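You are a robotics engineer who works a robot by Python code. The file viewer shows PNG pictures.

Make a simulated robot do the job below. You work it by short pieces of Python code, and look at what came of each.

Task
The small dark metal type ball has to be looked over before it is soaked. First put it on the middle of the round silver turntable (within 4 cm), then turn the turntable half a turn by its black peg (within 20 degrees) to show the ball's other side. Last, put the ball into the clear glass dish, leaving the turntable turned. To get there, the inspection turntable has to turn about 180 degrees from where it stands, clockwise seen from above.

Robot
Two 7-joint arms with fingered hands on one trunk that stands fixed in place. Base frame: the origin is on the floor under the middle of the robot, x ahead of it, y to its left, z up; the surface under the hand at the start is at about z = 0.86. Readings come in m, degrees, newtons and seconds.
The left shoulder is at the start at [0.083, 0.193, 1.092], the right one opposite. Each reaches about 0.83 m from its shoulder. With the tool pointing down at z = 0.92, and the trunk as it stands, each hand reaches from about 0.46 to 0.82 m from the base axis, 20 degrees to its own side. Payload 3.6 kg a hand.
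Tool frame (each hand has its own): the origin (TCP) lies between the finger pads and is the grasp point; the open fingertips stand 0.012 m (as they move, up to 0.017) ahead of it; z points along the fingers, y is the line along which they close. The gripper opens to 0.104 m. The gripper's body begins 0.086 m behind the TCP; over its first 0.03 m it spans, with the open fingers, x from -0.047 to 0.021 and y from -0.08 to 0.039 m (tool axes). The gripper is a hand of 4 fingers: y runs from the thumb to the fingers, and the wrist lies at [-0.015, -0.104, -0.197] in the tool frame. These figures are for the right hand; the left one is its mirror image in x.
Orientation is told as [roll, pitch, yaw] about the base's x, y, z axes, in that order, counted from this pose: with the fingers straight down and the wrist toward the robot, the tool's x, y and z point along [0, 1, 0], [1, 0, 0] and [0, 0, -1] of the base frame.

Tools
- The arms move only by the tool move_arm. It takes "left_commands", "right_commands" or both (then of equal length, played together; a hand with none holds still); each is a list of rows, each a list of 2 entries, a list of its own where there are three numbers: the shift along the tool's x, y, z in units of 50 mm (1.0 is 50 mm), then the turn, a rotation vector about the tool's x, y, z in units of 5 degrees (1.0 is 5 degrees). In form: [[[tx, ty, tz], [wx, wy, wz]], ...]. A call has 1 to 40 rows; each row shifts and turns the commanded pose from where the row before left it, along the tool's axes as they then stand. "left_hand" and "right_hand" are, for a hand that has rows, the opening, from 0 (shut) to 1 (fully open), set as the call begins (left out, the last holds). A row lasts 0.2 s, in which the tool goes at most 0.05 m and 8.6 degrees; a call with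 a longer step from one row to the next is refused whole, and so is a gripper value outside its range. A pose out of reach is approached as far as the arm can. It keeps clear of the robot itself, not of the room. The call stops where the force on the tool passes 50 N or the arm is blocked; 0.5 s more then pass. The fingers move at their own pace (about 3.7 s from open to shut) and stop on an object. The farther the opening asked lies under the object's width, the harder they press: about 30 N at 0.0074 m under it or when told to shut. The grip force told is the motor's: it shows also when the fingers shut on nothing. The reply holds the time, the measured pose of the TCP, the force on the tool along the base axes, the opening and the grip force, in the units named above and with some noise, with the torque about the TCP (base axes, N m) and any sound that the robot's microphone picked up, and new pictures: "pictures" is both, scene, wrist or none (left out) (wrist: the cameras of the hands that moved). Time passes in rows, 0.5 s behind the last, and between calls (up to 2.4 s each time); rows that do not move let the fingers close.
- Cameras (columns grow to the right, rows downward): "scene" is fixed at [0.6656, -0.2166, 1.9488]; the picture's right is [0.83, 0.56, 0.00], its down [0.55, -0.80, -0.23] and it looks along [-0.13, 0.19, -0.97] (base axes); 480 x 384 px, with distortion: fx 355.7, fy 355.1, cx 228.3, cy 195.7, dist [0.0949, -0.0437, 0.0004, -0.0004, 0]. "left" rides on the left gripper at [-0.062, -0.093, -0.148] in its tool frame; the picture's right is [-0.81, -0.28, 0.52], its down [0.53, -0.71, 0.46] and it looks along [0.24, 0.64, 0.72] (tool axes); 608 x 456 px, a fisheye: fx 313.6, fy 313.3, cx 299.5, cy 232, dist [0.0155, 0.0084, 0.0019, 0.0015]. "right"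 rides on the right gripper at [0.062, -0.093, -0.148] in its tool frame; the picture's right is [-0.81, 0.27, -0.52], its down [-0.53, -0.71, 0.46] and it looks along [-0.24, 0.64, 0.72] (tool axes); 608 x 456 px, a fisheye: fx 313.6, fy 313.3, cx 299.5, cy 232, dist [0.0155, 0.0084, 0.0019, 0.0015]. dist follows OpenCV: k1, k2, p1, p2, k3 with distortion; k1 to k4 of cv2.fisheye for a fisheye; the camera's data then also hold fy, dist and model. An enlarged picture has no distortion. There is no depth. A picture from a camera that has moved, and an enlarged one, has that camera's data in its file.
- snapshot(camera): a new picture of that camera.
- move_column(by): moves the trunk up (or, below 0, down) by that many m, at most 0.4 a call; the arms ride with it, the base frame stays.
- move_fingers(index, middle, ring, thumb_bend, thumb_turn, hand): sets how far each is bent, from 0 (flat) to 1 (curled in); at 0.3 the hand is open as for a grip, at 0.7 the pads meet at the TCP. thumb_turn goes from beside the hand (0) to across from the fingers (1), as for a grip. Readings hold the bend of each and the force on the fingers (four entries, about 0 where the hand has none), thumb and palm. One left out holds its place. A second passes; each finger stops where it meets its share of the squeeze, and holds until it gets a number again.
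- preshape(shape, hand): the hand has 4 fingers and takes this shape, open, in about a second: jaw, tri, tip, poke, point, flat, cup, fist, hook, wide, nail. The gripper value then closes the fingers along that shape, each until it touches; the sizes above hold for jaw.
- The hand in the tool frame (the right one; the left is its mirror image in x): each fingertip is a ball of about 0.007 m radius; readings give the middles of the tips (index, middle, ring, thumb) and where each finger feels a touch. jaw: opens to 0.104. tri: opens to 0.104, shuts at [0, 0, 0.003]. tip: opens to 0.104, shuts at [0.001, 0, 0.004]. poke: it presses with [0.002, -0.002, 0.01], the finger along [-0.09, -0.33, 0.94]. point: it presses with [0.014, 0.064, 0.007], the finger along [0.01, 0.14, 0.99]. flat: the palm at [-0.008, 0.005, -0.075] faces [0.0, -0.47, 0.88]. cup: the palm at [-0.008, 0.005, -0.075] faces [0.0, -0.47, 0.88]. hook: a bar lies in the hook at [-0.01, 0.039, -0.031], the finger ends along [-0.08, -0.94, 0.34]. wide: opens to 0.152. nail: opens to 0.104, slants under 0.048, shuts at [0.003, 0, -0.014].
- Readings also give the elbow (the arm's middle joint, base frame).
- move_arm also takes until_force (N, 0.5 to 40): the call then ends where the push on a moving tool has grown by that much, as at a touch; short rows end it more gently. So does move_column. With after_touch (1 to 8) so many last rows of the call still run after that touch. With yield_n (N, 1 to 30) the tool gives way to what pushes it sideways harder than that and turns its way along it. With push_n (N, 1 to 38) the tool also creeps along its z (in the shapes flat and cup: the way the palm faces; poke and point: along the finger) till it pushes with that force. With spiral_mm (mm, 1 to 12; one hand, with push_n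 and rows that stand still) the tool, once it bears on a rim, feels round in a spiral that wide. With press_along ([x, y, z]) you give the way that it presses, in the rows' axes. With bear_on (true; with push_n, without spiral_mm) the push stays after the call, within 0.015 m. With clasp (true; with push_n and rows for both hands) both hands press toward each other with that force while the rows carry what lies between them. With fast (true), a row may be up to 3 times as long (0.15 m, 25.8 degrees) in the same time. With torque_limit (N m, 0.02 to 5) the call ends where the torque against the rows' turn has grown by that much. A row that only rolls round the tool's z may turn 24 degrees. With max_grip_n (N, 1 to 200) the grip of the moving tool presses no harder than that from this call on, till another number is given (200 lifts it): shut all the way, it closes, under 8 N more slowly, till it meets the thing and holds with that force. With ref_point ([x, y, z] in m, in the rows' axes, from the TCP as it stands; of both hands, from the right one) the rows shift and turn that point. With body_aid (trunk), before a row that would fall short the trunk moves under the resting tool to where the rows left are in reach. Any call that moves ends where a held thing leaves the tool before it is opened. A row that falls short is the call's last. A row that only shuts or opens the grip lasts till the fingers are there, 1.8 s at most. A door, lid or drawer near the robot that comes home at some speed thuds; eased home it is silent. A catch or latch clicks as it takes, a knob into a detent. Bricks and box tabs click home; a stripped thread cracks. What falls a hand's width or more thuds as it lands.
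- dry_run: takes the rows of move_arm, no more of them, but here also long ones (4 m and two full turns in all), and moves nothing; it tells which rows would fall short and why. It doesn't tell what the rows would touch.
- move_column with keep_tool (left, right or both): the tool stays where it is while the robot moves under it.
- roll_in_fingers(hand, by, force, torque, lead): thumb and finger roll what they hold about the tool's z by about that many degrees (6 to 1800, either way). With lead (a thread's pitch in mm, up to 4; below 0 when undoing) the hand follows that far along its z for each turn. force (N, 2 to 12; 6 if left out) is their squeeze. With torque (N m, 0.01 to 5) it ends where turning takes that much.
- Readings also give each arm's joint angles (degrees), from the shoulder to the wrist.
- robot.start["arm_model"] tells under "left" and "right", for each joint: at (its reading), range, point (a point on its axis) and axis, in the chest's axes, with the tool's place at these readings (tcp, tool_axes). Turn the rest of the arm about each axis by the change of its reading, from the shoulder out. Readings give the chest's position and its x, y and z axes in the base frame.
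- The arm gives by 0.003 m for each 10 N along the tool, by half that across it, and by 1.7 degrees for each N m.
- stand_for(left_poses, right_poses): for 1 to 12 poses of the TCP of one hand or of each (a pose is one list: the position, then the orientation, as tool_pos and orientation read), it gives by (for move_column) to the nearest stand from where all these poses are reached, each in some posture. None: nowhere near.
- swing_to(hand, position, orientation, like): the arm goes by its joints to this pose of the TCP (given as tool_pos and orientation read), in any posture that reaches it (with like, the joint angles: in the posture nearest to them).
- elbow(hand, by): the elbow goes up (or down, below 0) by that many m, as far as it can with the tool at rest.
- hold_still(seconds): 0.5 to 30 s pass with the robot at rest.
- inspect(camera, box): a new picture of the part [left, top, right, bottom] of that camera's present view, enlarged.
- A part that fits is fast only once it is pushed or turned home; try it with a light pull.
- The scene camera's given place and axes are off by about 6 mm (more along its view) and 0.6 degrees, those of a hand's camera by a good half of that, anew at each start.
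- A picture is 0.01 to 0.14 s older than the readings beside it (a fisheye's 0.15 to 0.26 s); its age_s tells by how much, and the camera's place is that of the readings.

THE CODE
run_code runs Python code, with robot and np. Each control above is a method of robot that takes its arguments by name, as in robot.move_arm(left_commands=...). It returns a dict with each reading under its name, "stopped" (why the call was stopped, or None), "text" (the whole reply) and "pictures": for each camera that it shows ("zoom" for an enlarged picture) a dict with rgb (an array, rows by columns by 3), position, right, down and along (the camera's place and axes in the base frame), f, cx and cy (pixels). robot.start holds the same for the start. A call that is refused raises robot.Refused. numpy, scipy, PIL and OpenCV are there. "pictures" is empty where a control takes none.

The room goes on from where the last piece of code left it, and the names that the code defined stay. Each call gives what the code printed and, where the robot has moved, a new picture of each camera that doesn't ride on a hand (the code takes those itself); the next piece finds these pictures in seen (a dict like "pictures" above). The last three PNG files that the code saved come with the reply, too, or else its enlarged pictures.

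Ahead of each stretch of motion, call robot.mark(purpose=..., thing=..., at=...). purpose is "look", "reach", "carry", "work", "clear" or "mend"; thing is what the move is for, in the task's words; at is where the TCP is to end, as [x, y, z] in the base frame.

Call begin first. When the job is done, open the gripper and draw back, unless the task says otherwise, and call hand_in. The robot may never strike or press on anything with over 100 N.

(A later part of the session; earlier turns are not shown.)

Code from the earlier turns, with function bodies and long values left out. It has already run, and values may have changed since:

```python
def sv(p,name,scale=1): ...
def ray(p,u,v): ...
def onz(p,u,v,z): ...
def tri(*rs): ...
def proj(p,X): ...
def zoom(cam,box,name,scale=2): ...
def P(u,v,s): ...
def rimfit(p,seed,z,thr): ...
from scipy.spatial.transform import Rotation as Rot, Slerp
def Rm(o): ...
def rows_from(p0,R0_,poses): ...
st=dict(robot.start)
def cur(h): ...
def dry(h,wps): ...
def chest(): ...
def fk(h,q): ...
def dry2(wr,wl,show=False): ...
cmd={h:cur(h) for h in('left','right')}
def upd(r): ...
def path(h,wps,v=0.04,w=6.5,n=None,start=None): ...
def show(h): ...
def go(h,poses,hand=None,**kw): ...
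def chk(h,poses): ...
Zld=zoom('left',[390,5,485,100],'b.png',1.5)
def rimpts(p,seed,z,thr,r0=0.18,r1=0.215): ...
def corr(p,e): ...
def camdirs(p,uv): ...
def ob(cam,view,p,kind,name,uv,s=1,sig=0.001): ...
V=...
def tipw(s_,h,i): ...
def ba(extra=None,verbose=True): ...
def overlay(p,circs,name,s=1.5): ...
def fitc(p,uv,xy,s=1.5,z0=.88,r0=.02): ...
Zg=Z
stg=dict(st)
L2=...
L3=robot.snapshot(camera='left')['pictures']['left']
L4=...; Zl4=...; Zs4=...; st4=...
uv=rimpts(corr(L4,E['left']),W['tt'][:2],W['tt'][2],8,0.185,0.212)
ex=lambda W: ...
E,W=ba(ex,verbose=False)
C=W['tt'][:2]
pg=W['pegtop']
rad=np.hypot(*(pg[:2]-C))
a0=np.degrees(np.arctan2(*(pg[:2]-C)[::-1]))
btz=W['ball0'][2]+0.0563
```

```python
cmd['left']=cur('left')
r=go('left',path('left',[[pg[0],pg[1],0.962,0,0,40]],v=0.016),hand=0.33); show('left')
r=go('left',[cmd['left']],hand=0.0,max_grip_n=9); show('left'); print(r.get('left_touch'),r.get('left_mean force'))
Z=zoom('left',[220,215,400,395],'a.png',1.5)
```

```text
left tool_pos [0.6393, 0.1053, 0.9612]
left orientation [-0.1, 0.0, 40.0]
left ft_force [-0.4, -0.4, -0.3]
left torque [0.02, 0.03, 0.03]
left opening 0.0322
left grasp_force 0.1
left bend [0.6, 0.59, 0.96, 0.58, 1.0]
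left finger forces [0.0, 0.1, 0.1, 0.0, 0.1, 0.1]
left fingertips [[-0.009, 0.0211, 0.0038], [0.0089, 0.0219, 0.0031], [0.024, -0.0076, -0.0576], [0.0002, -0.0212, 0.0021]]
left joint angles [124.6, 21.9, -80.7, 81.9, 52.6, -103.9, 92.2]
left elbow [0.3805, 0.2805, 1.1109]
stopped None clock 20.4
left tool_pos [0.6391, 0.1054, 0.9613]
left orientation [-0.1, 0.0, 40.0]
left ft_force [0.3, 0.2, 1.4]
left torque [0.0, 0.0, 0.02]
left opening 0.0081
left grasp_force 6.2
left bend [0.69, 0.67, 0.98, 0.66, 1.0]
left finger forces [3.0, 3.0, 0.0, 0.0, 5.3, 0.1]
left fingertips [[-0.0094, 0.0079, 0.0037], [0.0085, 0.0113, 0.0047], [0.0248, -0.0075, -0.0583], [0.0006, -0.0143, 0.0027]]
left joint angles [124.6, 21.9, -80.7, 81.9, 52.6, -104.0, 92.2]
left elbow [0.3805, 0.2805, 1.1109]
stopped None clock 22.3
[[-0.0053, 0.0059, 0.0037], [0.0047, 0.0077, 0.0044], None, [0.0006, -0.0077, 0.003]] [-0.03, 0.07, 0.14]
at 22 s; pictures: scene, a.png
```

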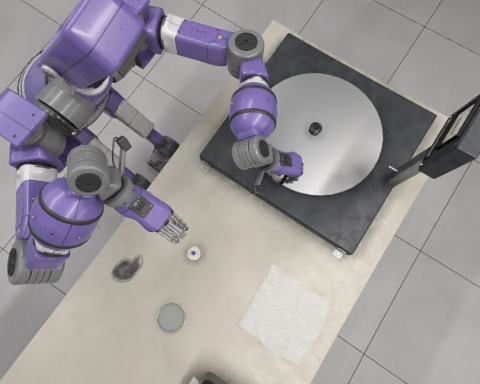

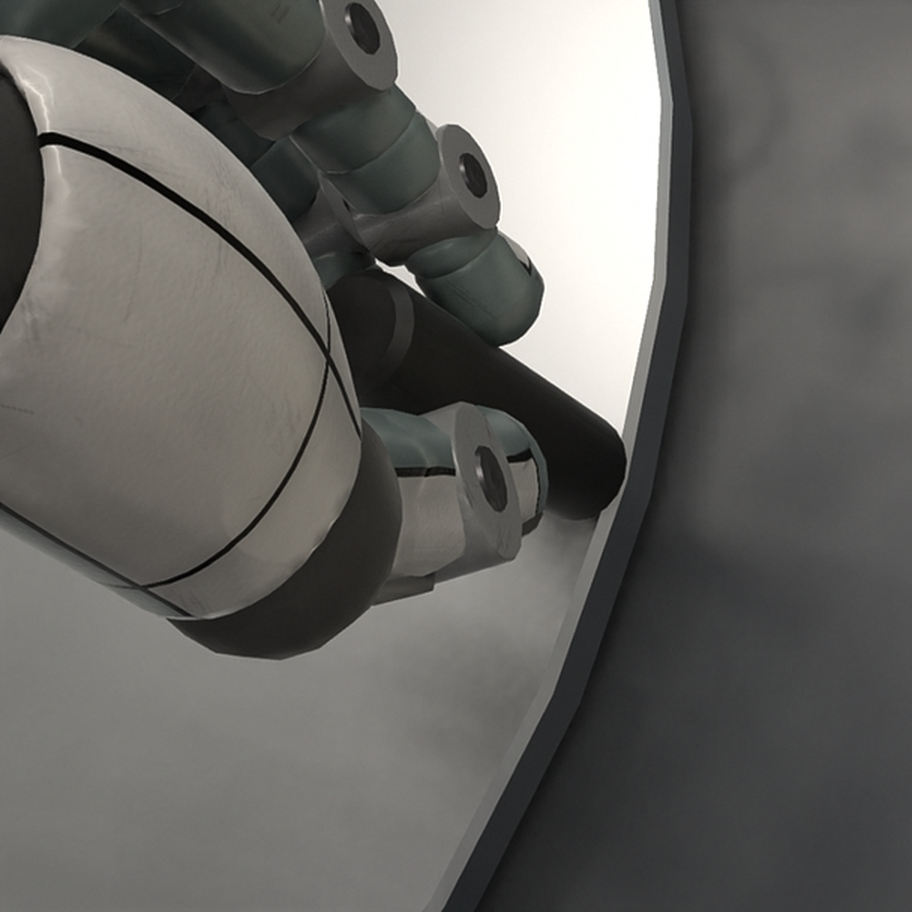

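```python
cmd['left']=cur('left'); p0,Q0=cmd['left']
off=Q0.T@(np.r_[pg[:2],p0[2]]-p0); print(off)
N=38; t=(np.arange(N)+.5)/N; vel=np.minimum(1,np.minimum(t,1-t)/0.15); S=np.cumsum(vel)/vel.sum()
ps=[]
for s in S:
    a=np.radians(a0-180*s); Q=Rot.from_euler('z',-60*s,degrees=True).as_matrix()@Q0
    ps.append((np.array([C[0]+rad*np.cos(a),C[1]+rad*np.sin(a),p0[2]])-Q@off,Q))
t=chk('left',ps);print(t)
if 'every row' in t:
    robot.mark(purpose='work',thing='turntable, by its black peg',at=ps[-1][0].tolist())
    r=go('left',ps); show('left'); print(r.get('left_touch'), [l for l in r['text'].split('\n') if 'sound' in l or 'hear' in l]); st5=dict(st)
    L5=robot.snapshot(camera='left')['pictures']['left']; sv(L5,'a.png',1.5)
    Z=zoom('left',[220,215,400,395],'b.png',1.5)
    Zs5=zoom('scene',[280,100,360,164],'c.png',2)
```

```text
[ 0.0015  0.0002 -0.    ]
every row is in reach
left fingertips at the last pose, as now bent (base frame): [[0.642, 0.481, 0.958], [0.651, 0.497, 0.957], [0.64, 0.518, 1.021], [0.625, 0.497, 0.958]]
left tool_pos [0.6381, 0.4904, 0.9629]
left orientation [-0.4, -0.4, -20.4]
left ft_force [-0.6, -7.7, 0.2]
left torque [-0.07, -0.03, -0.12]
left opening 0.0079
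left grasp_force 8.9
left bend [0.72, 0.64, 1.0, 0.66, 1.0]
left finger forces [6.9, 8.4, 0.0, 0.0, 4.2, 0.0]
left fingertips [[-0.0081, -0.0001, 0.0009], [0.0073, 0.014, 0.0034], [0.0248, -0.0045, -0.0645], [0.0006, -0.0115, 0.0025]]
left joint angles [125.6, 56.1, -76.5, 40.9, 101.6, -71.2, -37.9]
left elbow [0.2808, 0.4366, 1.1086]
stopped None clock 30.3
[[-0.0032, 0.0018, -0.0003], [0.0067, 0.0096, 0.0032], None, [0.0005, -0.0046, 0.0025]] []
at 30 s; pictures: scene, a.png, b.png, c.png
```

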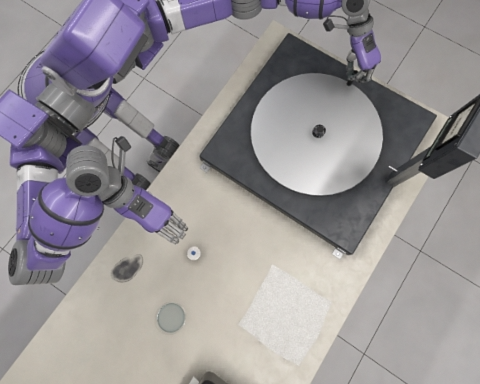

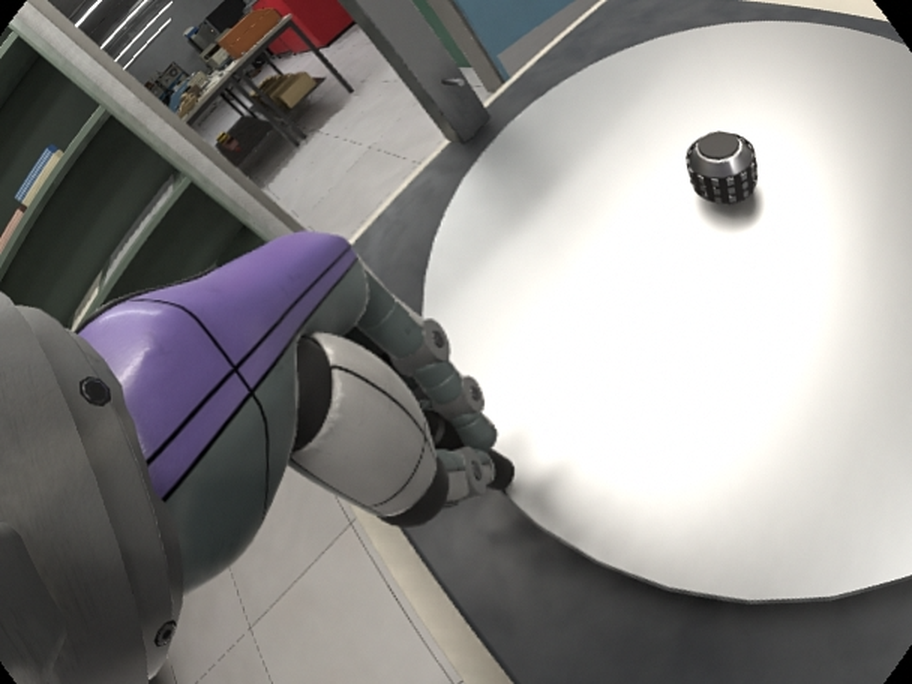

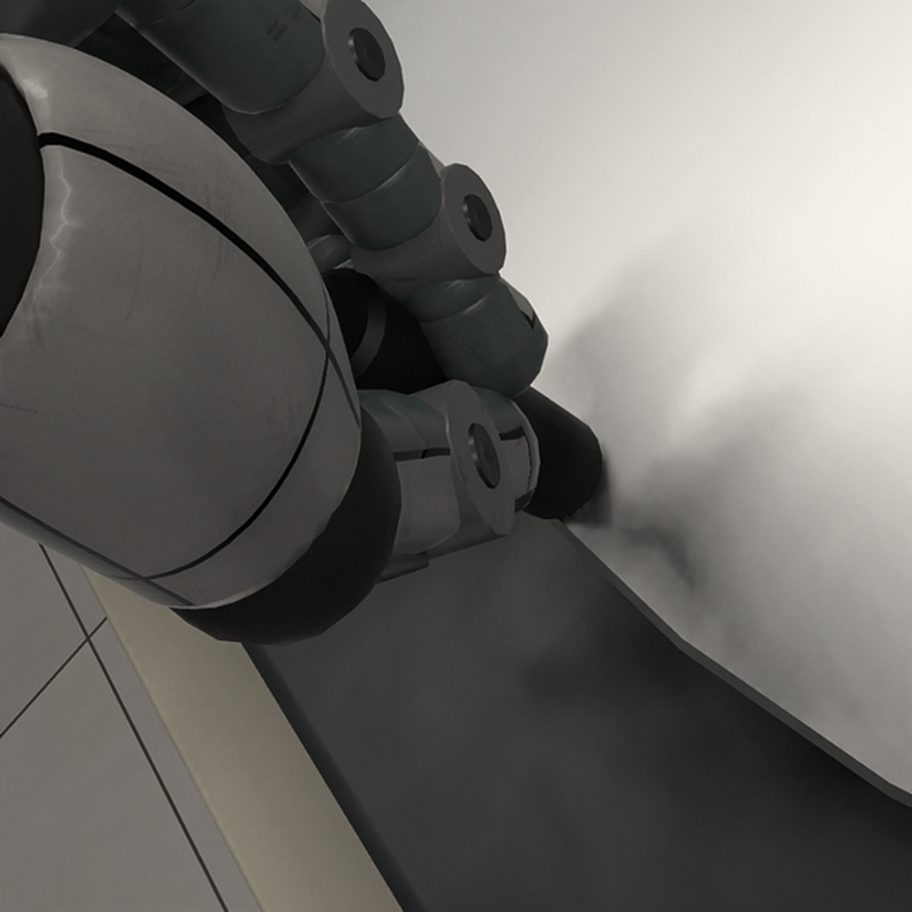

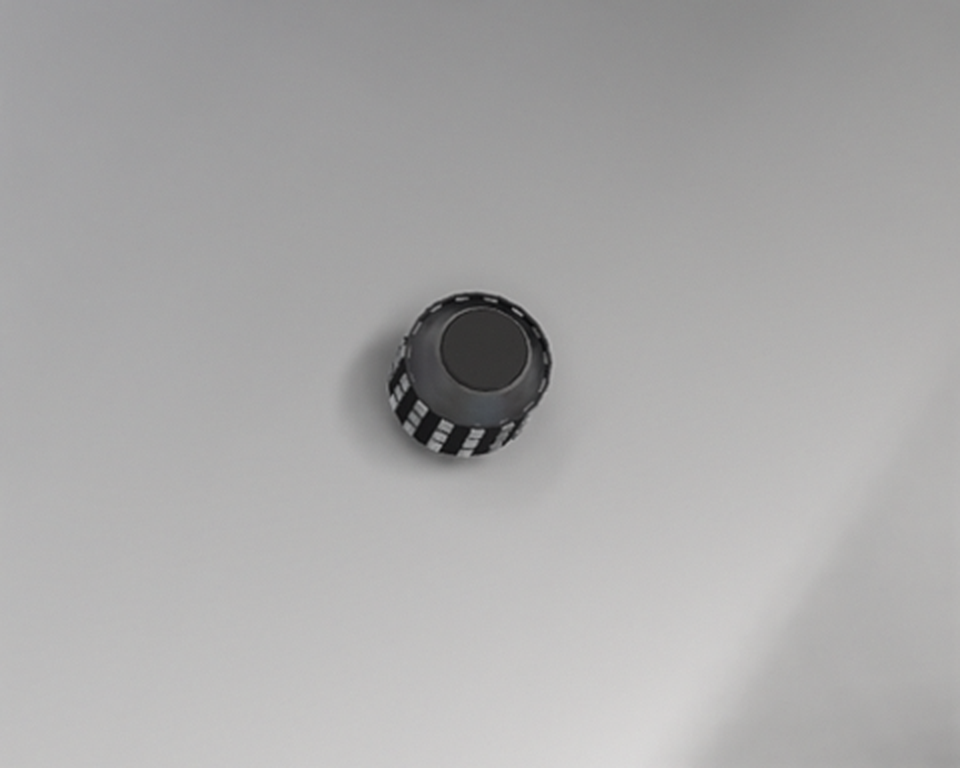

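```python
Zl5=zoom('left',[440,70,520,150],'a.png',1.5)
print('ball on tt',onz(corr(Zs5,E['scene']),*P(484,348,2),btz))
# finger joints in the tool frame
pg_=corr(Zg,E['left']); tp=np.array(stg['left_tool_pos']); tR=Rm(stg['left_orientation'])
def intool(u,v,x):
    o,d=ray(pg_,*P(u,v,1.5)); o=tR.T@(o-tp); d=tR.T@d; return o+d*(x-o[0])/d[0]
for x in(-0.015,-0.017,-0.019): print('index DIP',intool(443,104,x),intool(415,60,x),intool(465,152,x))
for x in(-0.007,-0.009,-0.011): print('thumb IP',intool(520,572,x),intool(493,492,x),intool(548,657,x))
print('thumb tip px',proj(pg_,tp+tR@np.array([0,-.025,.0038]))*1.5,'index',proj(pg_,tp+tR@np.array([-.009,.019,.0035]))*1.5)
print('thumb base',intool(385,590,0.0),intool(385,700,0.0),intool(385,487,0.0))
pd_=corr(Zld,E['left']+E['l1'])
print('dish rim',fitc(pd_,[(141,550),(679,320),(580,255),(360,322),(230,410)],W['liq'][:2]))
print('dish rim inner',fitc(pd_,[(156,550),(663,325),(230,603),(600,440),(640,385)],W['liq'][:2]))
print('dish bot',fitc(pd_,[(300,768),(215,742),(490,718),(600,642),(655,560)],W['liq'][:2]))
print('liq bot',fitc(pd_,[(300,745),(420,722),(590,620),(520,674)],W['liq'][:2]))
Zsh=zoom('scene',[320,35,400,99],'b.png',2)
```

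```text
ball on tt [0.6451 0.2992 0.9481]
index DIP [-0.015   0.0343 -0.0016] [-0.015   0.0401 -0.0061] [-0.015   0.0259 -0.0005]
index DIP [-0.017   0.0289 -0.0081] [-0.017   0.0345 -0.0123] [-0.017   0.0209 -0.0071]
index DIP [-0.019   0.0235 -0.0145] [-0.019   0.0288 -0.0186] [-0.019   0.0158 -0.0136]
thumb IP [-0.007  -0.0341 -0.0128] [-0.007  -0.0248 -0.0125] [-0.007  -0.0433 -0.0133]
thumb IP [-0.009  -0.0362 -0.0179] [-0.009  -0.0272 -0.0176] [-0.009  -0.045  -0.0183]
thumb IP [-0.011  -0.0382 -0.023 ] [-0.011  -0.0296 -0.0227] [-0.011  -0.0467 -0.0234]
thumb tip px [[509.5523 553.7449]] index [[458.5055 224.4503]]
thumb base [ 0.     -0.0363 -0.0299] [ 0.     -0.0477 -0.0357] [ 0.     -0.0236 -0.0235]
dish rim (array([0.8964, 0.0431]), np.float64(0.0005650781896866935))
dish rim inner (array([0.8972, 0.0404]), np.float64(0.000701542975636571))
dish bot (array([0.8617, 0.0399]), np.float64(0.0005647829389023376))
liq bot (array([0.8655, 0.038 ]), np.float64(0.0003655233891370971))
at 30 s; pictures: a.png, b.png
```

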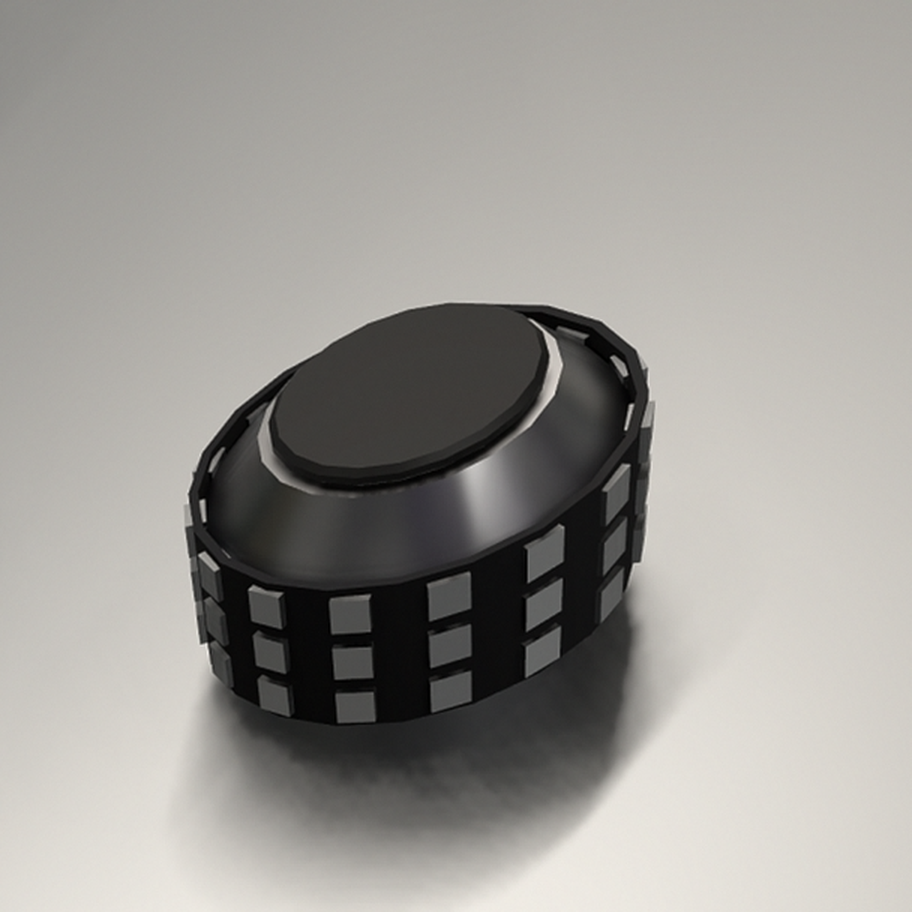

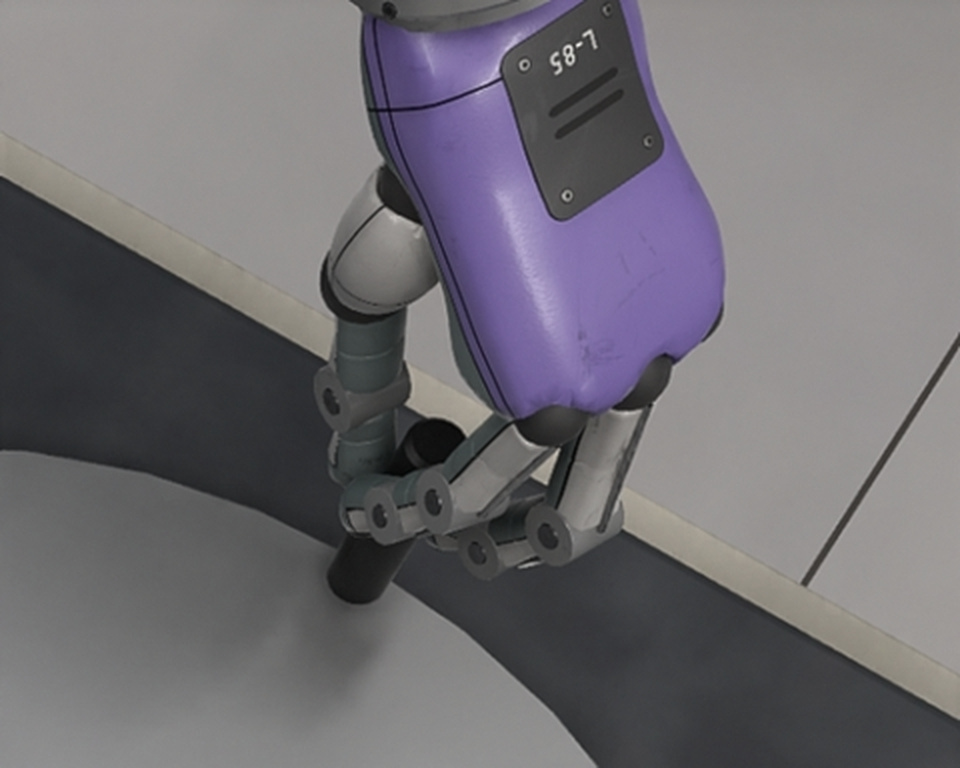

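```python
V['ball1']=[.645,.299,.948]; V['peg1']=[.641,.494,.981]
ob('scene','s',Zs5,'pt','ball1',(484,348),2,.0005); ob('left','l5',Zl5,'pt','ball1',(407,386),1.5,.0005)
uv=rimpts(corr(L5,E['left']),W['tt'][:2],W['tt'][2],8,0.185,0.212); ob('left','l5',L5,'circ','tt',uv,1,.003)
ob('scene','s',Zsh,'pt','peg1',(436,443),2,.001); ob('scene','s',Zsh,'foot','peg1',(356,578),2,.001)
ex=lambda W:[(W['ball0'][0]-0.5125)/.001,(W['ball0'][1]+0.0782)/.001,(W['ball1'][2]-W['ball0'][2]-0.0563)/.0007,(W['peg1'][2]-W['pegtop'][2])/.0002]
E,W=ba(ex,verbose=False)
print('peg angle',np.degrees(np.arctan2(*(W['peg1'][:2]-W['tt'][:2])[::-1])))
B=W['ball1']
def ok(o,m=0.006):
    w=[[0.52,0.08,1.07,o[0]*.6,o[1]*.6,o[2]*.6],[0.61,0.265,1.0]+o,[B[0]+0.002+m*.75,B[1]+m*.66,0.939]+o]
    t=robot.dry_run(right_commands=rows_from(*cur('right'),[(x[:3],Rm(x[3:])) for x in w]))['text']
    return 'every row' in t
for pitch in (0,-5,-10,-15):
    out=[]
    for yaw in (-10,0,10,20,30):
        lo,hi=8,48
        if not ok([hi-8,pitch,yaw]): out.append(None); continue
        hi=40
        while hi-lo>2:
            m=(lo+hi)/2
            if ok([m,pitch,yaw]): hi=m
            else: lo=m
        out.append(hi)
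    print(pitch,out)
```

```text
scene [-0.0009  0.0017  0.0073] [-0.152  -0.0059  0.467 ]
left [-0.0033 -0.0035  0.0013] [-0.0176 -0.1915  0.0937]
right [0.0005 0.0014 0.0031] [-0.3799  0.3502  0.0667]
pegtop [0.6384 0.1066 0.9812] [0.0006 0.0007 0.0011]
ball0 [ 0.5144 -0.0794  0.8911] [0.0006 0.0005 0.0011]
blue [ 0.5346 -0.2104  0.8911] [0.0009 0.0009 0.0018]
tt [0.6386 0.3    0.9172 0.1991] [0.0007 0.0008 0.001  0.0004]
liq [ 0.5852 -0.3906  0.879   0.0383] [0.0011 0.0013 0.0016 0.0003]
ball1 [0.645  0.2996 0.9473] [0.0008 0.0008 0.0011]
peg1 [0.6408 0.4939 0.9811] [0.0012 0.0015 0.0011]
peg angle 89.35370462388957
0 [38.0, 38.0, 40, None, None]
-5 [36.0, 34.0, 32.0, None, None]
-10 [34.0, 30.0, 26.0, 28.0, None]
-15 [32.0, 26.0, 22.0, 18.0, None]
at 30 s; pictures: scene
```

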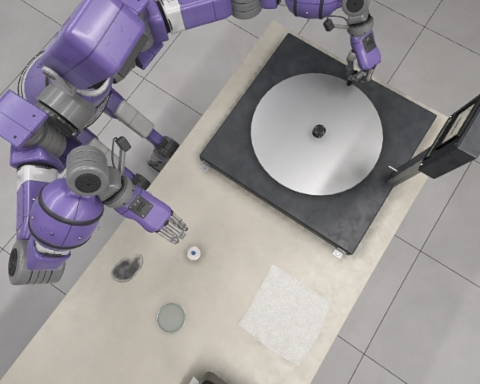

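```python
from scipy.optimize import minimize
def handpts(op=0.003):
    out=[]
    for ch in ([(.009,.0195+op,.004,.007),(.009,.030+op,-.007,.008),(.009,.038+op,-.024,.0085),(.009,.03,-.06,.009)],[(-.009,.0195+op,.004,.007),(-.009,.031+op,-.007,.008),(-.009,.042+op,-.025,.0085),(-.009,.03,-.06,.009)],[(0,-.025-op,.004,.008),(0,-.036-op,-.018,.0095),(0,-.038-op,-.045,.011)]):
        ch=np.array(ch)
        for a_,b_ in zip(ch[:-1],ch[1:]): out+=[a_+(b_-a_)*t for t in np.linspace(0,1,10)]
    return np.array(out)
def clearance(Q,tcp,op=0.003):
    H=handpts(op); X=H[:,:3]@Q.T+tcp; r_=np.hypot(X[:,0],X[:,1]); z=X[:,2]   # z from the dish floor
    wall=0.038+0.0024*np.clip(z/0.031,0,1)
    d=np.where(z<0.030,wall-r_,np.hypot(r_-0.0416,z-0.030)-0.0012)
    return (d-H[:,3]).min()
def study(og,orl,hi=0.023):
    Qg=Rm(og+[0]); Qr=Rm(orl+[0]); tips=np.array([(.009,.0195,.004),(-.009,.0195,.004),(0,-.025,.004)]); c0=np.array([0,-.0015,.004])
    hs=((tips-c0)@Qg.T)[:,2]; hc=hi-hs.max()
    a=np.radians(np.arange(0,360,10)); prof=[(0.0115,0),(0.0177,0.005)]
    Bp=np.concatenate([np.stack([r_*np.cos(a),r_*np.sin(a),0*a+z-hc],1) for r_,z in prof])@Qg+c0
    low=(Bp@Qr.T)[:,2].min(); tilt=np.degrees(np.arccos(np.clip((Qr@Qg.T)[2,2],-1,1)))
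    for gap in np.arange(0,0.03,0.001):
        r=minimize(lambda q:-clearance(Qr,np.r_[q*.001,gap-low])*1000,[0.5,0.5],method='Nelder-Mead',options=dict(initial_simplex=[[0,0],[3,0],[0,3]]))
        if -r.fun>1: break
    print(og,orl,'tips',hs+hc,'tilt %.0f gap %.3f'%(tilt,gap),'tcp',r.x,round(gap-low,4))
for og in ([0,0],[18,-15],[26,-10],[32,-5],[38,0],[0,-22]):
    for k in (1,.5,0):
        study(og,[og[0]*k,og[1]])
    study(og,[og[0]*.5,og[1]*.5])
```

```text
[0, 0] [0, 0] tips [0.023 0.023 0.023] tilt 0 gap 0.004 tcp [0.1627 1.8701] 0.031
[0, 0] [0.0, 0] tips [0.023 0.023 0.023] tilt 0 gap 0.004 tcp [0.1627 1.8701] 0.031
[0, 0] [0, 0] tips [0.023 0.023 0.023] tilt 0 gap 0.004 tcp [0.1627 1.8701] 0.031
[0, 0] [0.0, 0.0] tips [0.023 0.023 0.023] tilt 0 gap 0.004 tcp [0.1627 1.8701] 0.031
[18, -15] [18, -15] tips [0.023  0.0176 0.0088] tilt 0 gap 0.014 tcp [8.0763 6.8326] 0.0329
[18, -15] [9.0, -15] tips [0.023  0.0176 0.0088] tilt 9 gap 0.011 tcp [8.5297 4.2864] 0.0316
[18, -15] [0, -15] tips [0.023  0.0176 0.0088] tilt 17 gap 0.010 tcp [8.6208 0.1571] 0.0319
[18, -15] [9.0, -7.5] tips [0.023  0.0176 0.0088] tilt 12 gap 0.010 tcp [4.2168 5.4407] 0.031
[26, -10] [26, -10] tips [0.023  0.0152 0.0114] tilt 0 gap 0.014 tcp [4.6732 7.6161] 0.0333
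[26, -10] [13.0, -10] tips [0.023  0.0152 0.0114] tilt 13 gap 0.010 tcp [5.4349 6.0451] 0.0317
[26, -10] [0, -10] tips [0.023  0.0152 0.0114] tilt 26 gap 0.008 tcp [5.8549 0.6671] 0.0311
[26, -10] [13.0, -5.0] tips [0.023  0.0152 0.0114] tilt 14 gap 0.010 tcp [2.513  5.7336] 0.0318
[32, -5] [32, -5] tips [0.023  0.0135 0.0144] tilt 0 gap 0.014 tcp [1.0918 7.031 ] 0.0339
[32, -5] [16.0, -5] tips [0.023  0.0135 0.0144] tilt 16 gap 0.009 tcp [2.2818 6.1228] 0.0319
[32, -5] [0, -5] tips [0.023  0.0135 0.0144] tilt 32 gap 0.006 tcp [2.9214 1.2542] 0.0301
[32, -5] [16.0, -2.5] tips [0.023  0.0135 0.0144] tilt 16 gap 0.010 tcp [0.9213 5.9171] 0.0329
[38, 0] [38, 0] tips [0.023  0.0119 0.0175] tilt 0 gap 0.015 tcp [-2.0118  5.7143] 0.0356
[38, 0] [19.0, 0] tips [0.023  0.0119 0.0175] tilt 19 gap 0.009 tcp [-0.6508  5.8608] 0.033
[38, 0] [0, 0] tips [0.023  0.0119 0.0175] tilt 38 gap 0.006 tcp [0.1297 1.8683] 0.0308
[38, 0] [19.0, 0.0] tips [0.023  0.0119 0.0175] tilt 19 gap 0.009 tcp [-0.6508  5.8608] 0.033
[0, -22] [0, -22] tips [0.023  0.023  0.0063] tilt 0 gap 0.013 tcp [12.173 -0.   ] 0.0324
[0, -22] [0.0, -22] tips [0.023  0.023  0.0063] tilt 0 gap 0.013 tcp [12.173 -0.   ] 0.0324
[0, -22] [0, -22] tips [0.023  0.023  0.0063] tilt 0 gap 0.013 tcp [12.173 -0.   ] 0.0324
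[0, -22] [0.0, -11.0] tips [0.023  0.023  0.0063] tilt 11 gap 0.010 tcp [6.3856 0.4992] 0.0313
at 30 s; pictures: none, as the robot has not moved
```

```python
robot.mark(purpose='clear',thing='black peg',at=[0.61,0.50,1.07])
r=go('left',[cmd['left']],hand=0.36); print(st['left_opening'],st['left_finger forces'],st['left_ft_force'])
cmd['left']=cur('left'); p,_=cmd['left']
ps=path('left',[[p[0]-.001,p[1],1.005,0,0,-20],[0.61,0.50,1.07,0,0,-15]],v=0.03)
t=chk('left',ps);print(len(ps),t)
assert 'every row' in t and st['left_opening']>0.03
r=go('left',ps); show('left')
OG=[26,-10,13]; Qg=Rm(OG); c0=np.array([0,-.0015,.004])
tips=np.array([(.009,.0195,.004),(-.009,.0195,.004),(0,-.025,.004)])
pb_=corr(Zl5,E['left']+E['l5'])
print('band top',fitc(pb_,[(195,520),(330,590),(450,566),(560,515),(642,400)],W['ball1'][:2],z0=.94),'bot',fitc(pb_,[(240,700),(360,725),(480,706),(580,655)],W['ball1'][:2],z0=.92))
hs=((tips-c0)@Qg.T)[:,2]
G=np.r_[B[:2],0.9400-hs.max()]-Qg@c0; print('G',G,(tips@Qg.T+G))
Hv=G+np.array([-0.012,-0.016,0.045])
cmd['right']=cur('right')
ps=path('right',[[0.545,0.08,1.085,15,-6,9],list(G+np.array([-0.03,-0.05,0.08]))+[25,-10,13],list(Hv)+OG],v=0.04)
t=chk('right',ps+[(G,Qg)]);print(len(ps),t)
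if 'every row' in t:
    robot.mark(purpose='reach',thing='type ball',at=G.tolist())
    upd(robot.preshape(shape='tri',hand='right'))
    r=go('right',ps,hand=0.55); show('right'); st6=dict(st)
    R6=robot.snapshot(camera='right')['pictures']['right']; sv(R6,'a.png',1.5)
    Zr6=zoom('right',[200,215,360,375],'b.png',1.5)
    L6=robot.snapshot(camera='left')['pictures']['left']; sv(L6,'c.png',1.5)
```

```text
0.0372 [0.0, 0.1, 0.0, 0.0, 0.1, 0.0] [-0.1, 0.1, 0.1]
5 every row is in reach
left fingertips at the last pose, as now bent (base frame): [[0.634, 0.486, 1.065], [0.639, 0.503, 1.065], [0.611, 0.526, 1.125], [0.585, 0.508, 1.066]]
left tool_pos [0.6089, 0.5003, 1.0712]
left orientation [0.3, 0.7, -14.6]
left ft_force [0.2, 0.3, -0.8]
left torque [0.03, -0.02, -0.03]
left opening 0.0372
left grasp_force 0.0
left bend [0.55, 0.56, 0.95, 0.55, 1.0]
left finger forces [0.0, 0.0, 0.0, 0.0, 0.1, 0.0]
left fingertips [[-0.0089, 0.0267, 0.0037], [0.0095, 0.0257, 0.0039], [0.0241, -0.0068, -0.0563], [0.0001, -0.0262, 0.0029]]
left joint angles [139.1, 56.5, -75.5, 42.0, 92.4, -83.2, -28.4]
left elbow [0.2691, 0.4353, 1.1527]
stopped None clock 34.1
band top (array([0.9402, 0.018 ]), np.float64(0.00030210731585569514)) bot (array([0.9229, 0.0194]), np.float64(0.00042722311392000625))
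G [0.6462 0.298  0.9363] [[0.6627 0.3119 0.94  ]
 [0.6676 0.2965 0.9322]
 [0.6225 0.2943 0.9284]]
18 every row is in reach
right fingertips at the last pose, as now bent (base frame): [[0.7, 0.318, 0.946], [0.706, 0.304, 0.938], [0.71, 0.287, 0.934], [0.59, 0.286, 0.924]]
right tool_pos [0.634, 0.283, 0.9794]
right orientation [25.9, -10.1, 12.9]
right ft_force [0.3, 0.1, -0.3]
right torque [-0.04, 0.01, 0.02]
right opening 0.0561
right grasp_force 0.1
right bend [0.48, 0.48, 0.95, 0.49, 1.0]
right finger forces [0.0, 0.1, 0.1, 0.0, 0.0, 0.1]
right fingertips [[0.0089, 0.0356, 0.0039], [-0.0088, 0.0361, 0.0042], [-0.0245, -0.0072, -0.0548], [0.0003, -0.0362, 0.0027]]
right joint angles [127.2, -13.5, -88.5, 51.0, -115.8, 46.6, -110.5]
right elbow [0.3764, -0.0911, 1.1142]
stopped None clock 39.1
at 39 s; pictures: scene, a.png, b.png, c.png
```

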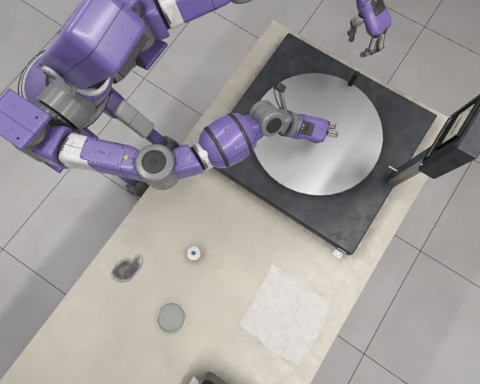

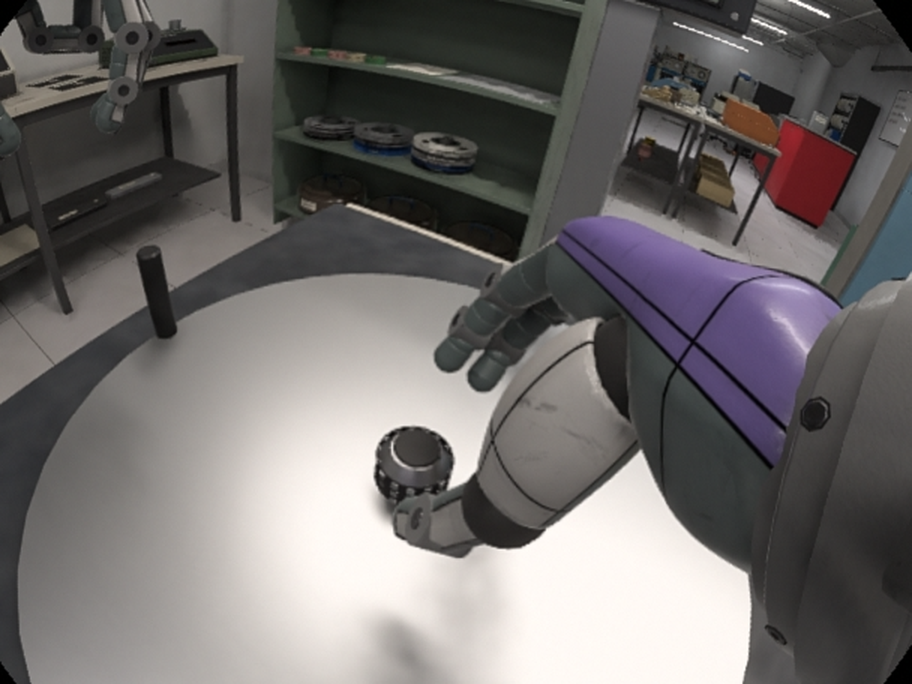

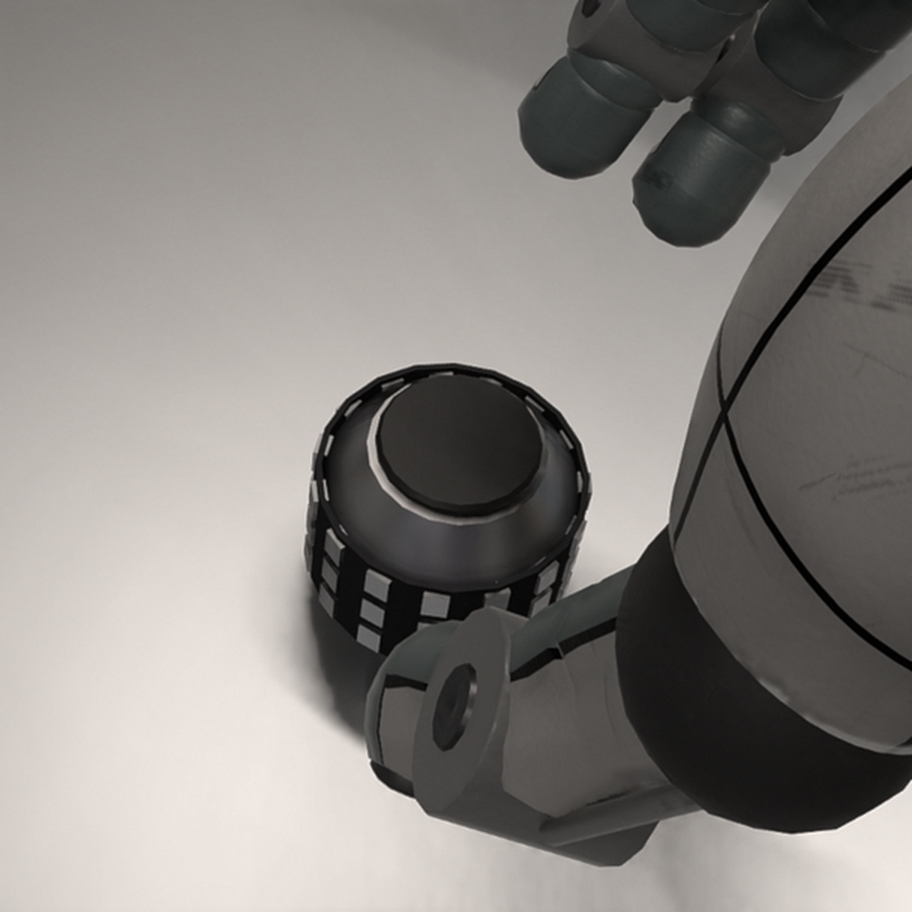

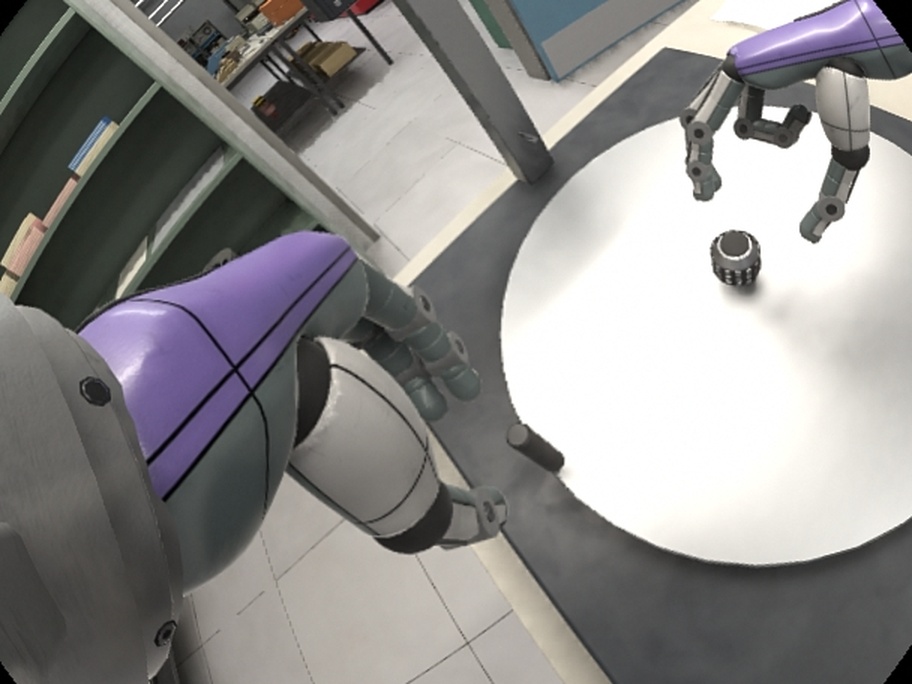

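```python
ob('right','r6',Zr6,'pt','ball1',(461,441),1.5,.0005)
ob('right','r6',Zr6,'known',tipw(st6,'right',0),(575,122),1.5,.001);ob('right','r6',Zr6,'known',tipw(st6,'right',1),(689,191),1.5,.001)
uv=rimpts(corr(R6,E['right']),W['tt'][:2],W['tt'][2],8,0.185,0.212); ob('right','r6',R6,'circ','tt',uv,1,.003)
ob('right','r6',R6,'pt','peg1',(149,252),1.5,.0015)
print(onz(corr(Zr6,E['right']),*P(461,441,1.5),B[2]))
E,W=ba(ex,verbose=False); print(E['r6'])
```

```text
[0.6433 0.2963 0.9473]
scene [-0.0005  0.0014  0.0098] [-0.1798 -0.012   0.5023]
left [-0.003  -0.0032  0.0022] [-0.026  -0.1684  0.0962]
right [-0.0008  0.0006  0.0036] [-0.3913  0.3799  0.0132]
pegtop [0.6385 0.1067 0.9804] [0.0006 0.0006 0.001 ]
ball0 [ 0.5147 -0.0791  0.8902] [0.0006 0.0005 0.001 ]
blue [ 0.5348 -0.21    0.8907] [0.0009 0.0008 0.0017]
tt [0.6387 0.2999 0.9164 0.1989] [0.0007 0.0006 0.0009 0.0004]
liq [ 0.5852 -0.3899  0.8785  0.0382] [0.0011 0.0013 0.0014 0.0003]
ball1 [0.6451 0.2991 0.946 ] [0.0007 0.0006 0.0009]
peg1 [0.6416 0.4926 0.9804] [0.001  0.0013 0.001 ]
[-0.0003 -0.0003 -0.      0.0005 -0.0005 -0.0003]
at 39 s; pictures: none, as the robot has not moved
```

```python
G2=G+np.array([0,-0.0008,0.0003])
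cmd['right']=((cur('right')[0]+cmd['right'][0])/2,cmd['right'][1])
ps=path('right',[list(G2+np.array([-0.003,-0.005,0.02]))+OG,list(G2)+OG],v=0.014)
r=go('right',ps,hand=0.5); show('right')
if np.linalg.norm(st['right_ft_force'])<3 and np.linalg.norm(np.array(st['right_tool_pos'])-G2)<0.004:
    r=go('right',[cmd['right']],hand=0.0,max_grip_n=8); show('right'); print(r.get('right_touch'),r.get('right_mean force'))
st7=dict(st)
Zr7=zoom('right',[200,215,380,395],'a.png',1.5)
Zl7=zoom('left',[440,110,550,220],'b.png',1.5)
```

```text
right tool_pos [0.646, 0.298, 0.938]
right orientation [25.9, -10.1, 12.8]
right ft_force [0.0, -0.2, -0.1]
right torque [-0.01, 0.0, -0.01]
right opening 0.051
right grasp_force 0.1
right bend [0.5, 0.5, 0.95, 0.5, 1.0]
right finger forces [0.0, 0.1, 0.1, 0.0, 0.0, 0.0]
right fingertips [[0.0089, 0.0329, 0.0037], [-0.0092, 0.0331, 0.004], [-0.0245, -0.0072, -0.0548], [-0.0005, -0.0335, 0.0029]]
right joint angles [122.5, -19.0, -90.1, 40.7, -115.8, 41.4, -114.7]
right elbow [0.3694, -0.0647, 1.0889]
stopped None clock 40.5
right tool_pos [0.6459, 0.2979, 0.9383]
right orientation [25.9, -10.1, 12.8]
right ft_force [-0.4, 0.0, 0.3]
right torque [0.02, 0.04, 0.04]
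right opening 0.0282
right grasp_force 6.5
right bend [0.6, 0.6, 0.99, 0.58, 1.0]
right finger forces [2.2, 2.5, 0.0, 0.0, 5.0, 0.0]
right fingertips [[0.0091, 0.0189, 0.0033], [-0.0092, 0.0208, 0.0039], [-0.0251, -0.0072, -0.0609], [-0.0005, -0.0233, 0.0024]]
right joint angles [122.5, -19.0, -90.1, 40.8, -115.8, 41.5, -114.7]
right elbow [0.3689, -0.0629, 1.0899]
stopped None clock 42.4
[[0.0063, 0.0148, 0.0049], [-0.0067, 0.016, 0.0038], None, [0.0, -0.0192, 0.0037]] [0.07, -0.06, 0.21]
at 42 s; pictures: scene, a.png, b.png
```

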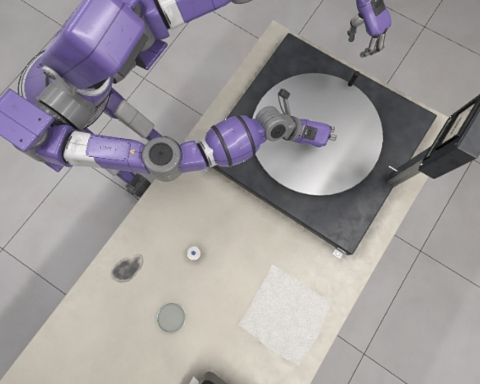

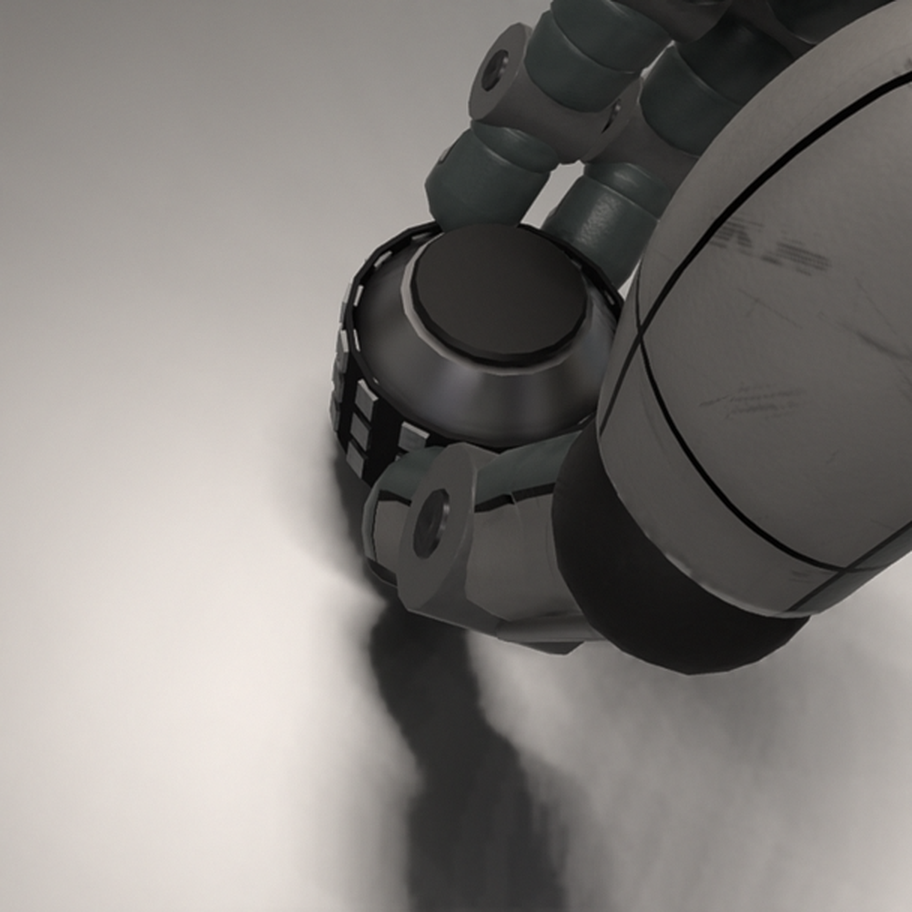

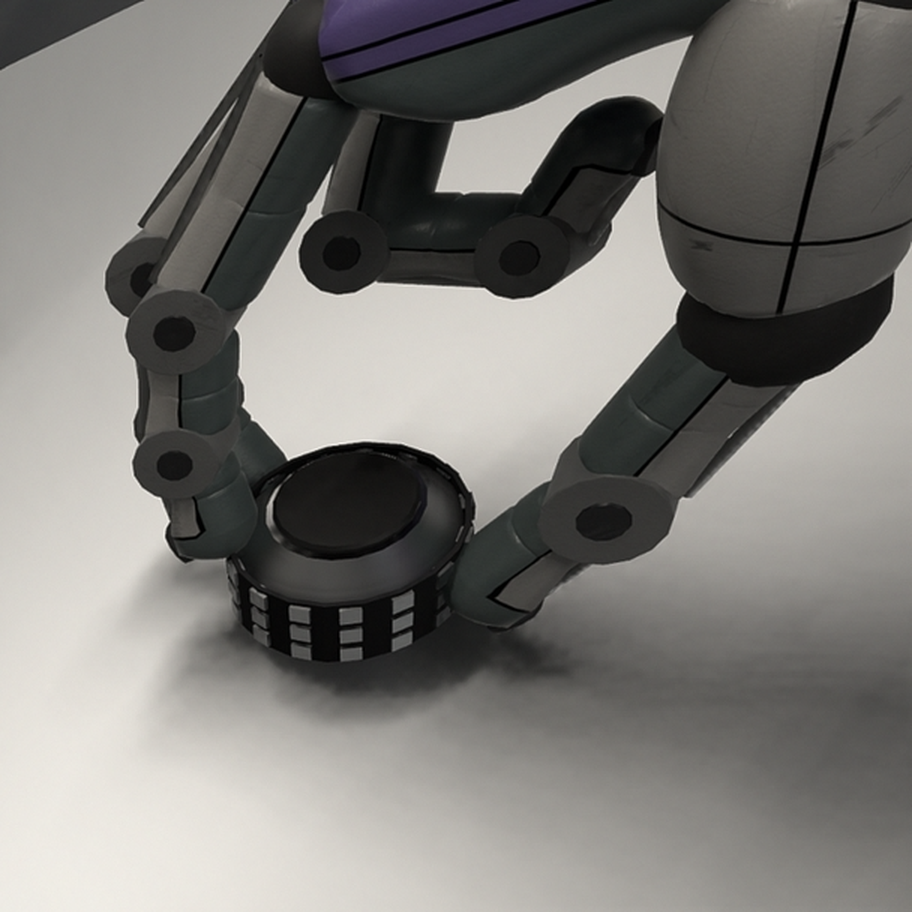

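```python
pr=corr(Zr7,E['right']); pl=corr(Zl7,E['left']); tp=np.array(st7['right_tool_pos']); tR=Rm(st7['right_orientation'])
def T2(a_,b_):
    x,e=tri(ray(pr,*P(*a_,1.5)),ray(pl,*P(*b_,1.5))); return tR.T@(x-tp),round(e[0],4),x
def inplane(p_,u,v,x):
    o,d=ray(p_,*P(u,v,1.5)); o=tR.T@(o-tp); d=tR.T@d; return o+d*(x-o[0])/d[0]
print('iDIP',T2((496,69),(175,465))); print('tIP',T2((432,523),(604,521))); print('balltop',T2((501,289),(347,497)))
print('iPIP',inplane(pl,171,334,.017),inplane(pl,125,334,.017),'iDIP edge',inplane(pl,175,465,.017),inplane(pl,132,465,.017),'tIP edge',inplane(pl,604,521,.009),inplane(pl,672,521,.009))
print('mPIP',inplane(pl,146,283,-.001),'mDIP',inplane(pr,612,117,-.001),'ring PIP',inplane(pl,341,253,-.019),'ring DIP',inplane(pl,519,258,-.019))
print('itip',inplane(pl,215,520,.009),'ttip',inplane(pl,492,588,0))
```

```text
iDIP (array([ 0.0169,  0.0257, -0.0116]), 0.0009, array([0.6653, 0.3126, 0.9603]))
tIP (array([ 0.0077, -0.0358, -0.0182]), 0.0006, array([0.6084, 0.2884, 0.9515]))
balltop (array([ 0.0045, -0.0004, -0.0078]), 0.0006, array([0.6439, 0.2981, 0.9471]))
iPIP [ 0.017   0.033  -0.0341] [ 0.017   0.0404 -0.032 ] iDIP edge [ 0.017   0.0251 -0.0109] [ 0.017   0.0321 -0.0084] tIP edge [ 0.009  -0.0364 -0.0185] [ 0.009  -0.0441 -0.0216]
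mPIP [-0.001   0.0451 -0.0329] mDIP [-0.001   0.0299 -0.0129] ring PIP [-0.019   0.0201 -0.0376] ring DIP [-0.019  -0.0055 -0.043 ]
itip [0.009  0.0171 0.002 ] ttip [ 0.     -0.027   0.0038]
at 42 s; pictures: none, as the robot has not moved
```

```python
def handpts(op=0.002):
    out=[]
    for ch in ([(.009,.0185+op,.0035,.007),(.009,.0257+op,-.0116,.0078),(.009,.033+op,-.034,.0082),(.009,.02,-.07,.009)],[(-.009,.0205+op,.004,.007),(-.009,.032+op,-.011,.0078),(-.009,.044+op,-.033,.0082),(-.009,.03,-.07,.009)],[(0,-.0245-op,.003,.008),(0,-.036-op,-.018,.0092),(0,-.042-op,-.05,.011)],[(-.026,.02,-.0376,.009),(-.026,-.0055,-.043,.009)],[(-.004,-.036-op,-.018,.0088),(.004,-.036-op,-.018,.0088)],[(-.012,.032+op,-.011,.0076),(-.006,.032+op,-.011,.0076)]):
        ch=np.array(ch)
        for a_,b_ in zip(ch[:-1],ch[1:]): out+=[a_+(b_-a_)*t for t in np.linspace(0,1,12)]
    return np.array(out)
bxy=np.array([0.6443,0.2986]); ttz=0.9168
a=np.radians(np.arange(0,360,10))
Bp=(np.concatenate([np.stack([bxy[0]+r_*np.cos(a),bxy[1]+r_*np.sin(a),0*a+z+ttz],1) for r_,z in [(0.0115,0),(0.0177,0.005)]])-tp)@tR
bc=(np.r_[bxy,ttz+.015]-tp)@tR
for orl in ([26,-10],[20,-5],[16,-5],[13,-3],[13,0],[10,-5],[10,0],[0,0]):
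    Qr=Rm(orl+[0]); low=(Bp@Qr.T)[:,2].min(); tilt=np.degrees(np.arccos(np.clip((Qr@tR.T)[2,2],-1,1)))
    for gap in np.arange(0,0.03,0.0005):
        r=minimize(lambda q:-clearance(Qr,np.r_[q*.001,gap-low],0.0025)*1000,[0.5,0.5],method='Nelder-Mead',options=dict(initial_simplex=[[0,0],[3,0],[0,3]]))
        if -r.fun>1.5: break
    print(orl,'tilt %.0f gap %.4f'%(tilt,gap),'tcp',r.x,round(gap-low,4),'ball xy',(Qr@bc)[:2]*1000+r.x)
```

```text
[26, -10] tilt 0 gap 0.0110 tcp [ 5.0815 10.3702] 0.0325 ball xy [ 3.6647 11.4181]
[20, -5] tilt 8 gap 0.0080 tcp [2.5738 7.1241] 0.0308 ball xy [0.6028 7.5232]
[16, -5] tilt 11 gap 0.0070 tcp [2.7935 6.491 ] 0.0304 ball xy [0.8237 6.4548]
[13, -3] tilt 15 gap 0.0060 tcp [1.8894 6.0349] 0.0298 ball xy [-0.3044  5.6722]
[13, 0] tilt 16 gap 0.0065 tcp [0.2865 7.2161] 0.0303 ball xy [-2.2367  6.8534]
[10, -5] tilt 17 gap 0.0055 tcp [3.1418 5.7467] 0.0295 ball xy [1.1686 5.0585]
[10, 0] tilt 19 gap 0.0060 tcp [0.6748 7.0905] 0.0301 ball xy [-1.8485  6.4023]
[0, 0] tilt 28 gap 0.0040 tcp [1.018  4.3457] 0.0286 ball xy [-1.5053  2.591 ]
at 42 s; pictures: none, as the robot has not moved
```

```python
OR=[14,-4,-22]; Qr=Rm(OR)
offd=Rot.from_euler('z',OR[2],degrees=True).apply([0.0024,0.0062,0])
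D=np.r_[W['liq'][:2],0.895]+offd; print(D)
cmd['right']=cur('right'); p,_=cmd['right']
ps=path('right',[list(p+[-0.006,-0.012,0.04])+OG,[0.61,0.15,1.015,22,-8,4],[0.592,-0.2,1.005,16,-5,-15],[D[0],D[1]+0.025,0.975,14,-4,-21],[D[0],D[1],0.935]+OR],v=0.04)
t=chk('right',ps+[(D,Qr)]);print(len(ps),t)
if 'every row' in t:
    robot.mark(purpose='carry',thing='type ball',at=D.tolist())
    r=go('right',ps); show('right'); st8=dict(st)
    R8=robot.snapshot(camera='right')['pictures']['right']; sv(R8,'a.png',1.5)
    Zr8=zoom('right',[200,215,380,395],'b.png',1.5)
    Zs8=zoom('scene',[131,286,211,350],'c.png',2)
```

```text
[ 0.5897 -0.385   0.895 ]
25 every row is in reach
right fingertips at the last pose, as now bent (base frame): [[0.613, -0.384, 0.893], [0.609, -0.401, 0.889], [0.568, -0.418, 0.946], [0.57, -0.376, 0.889]]
right tool_pos [0.592, -0.3871, 0.9333]
right orientation [14.0, -4.0, -21.7]
right ft_force [-0.2, -0.4, -0.4]
right torque [0.0, 0.0, -0.03]
right opening 0.0285
right grasp_force 8.2
right bend [0.61, 0.6, 1.0, 0.56, 1.0]
right finger forces [3.5, 3.6, 0.0, 0.0, 6.8, 0.0]
right fingertips [[0.0091, 0.0189, 0.0033], [-0.0091, 0.02, 0.0037], [-0.0259, -0.0052, -0.066], [0.0006, -0.0238, 0.0025]]
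right joint angles [131.5, 76.2, -96.3, 99.7, -111.4, 54.7, -123.4]
right elbow [0.1852, -0.4875, 1.1047]
stopped None clock 47.9
at 48 s; pictures: scene, a.png, b.png, c.png
```

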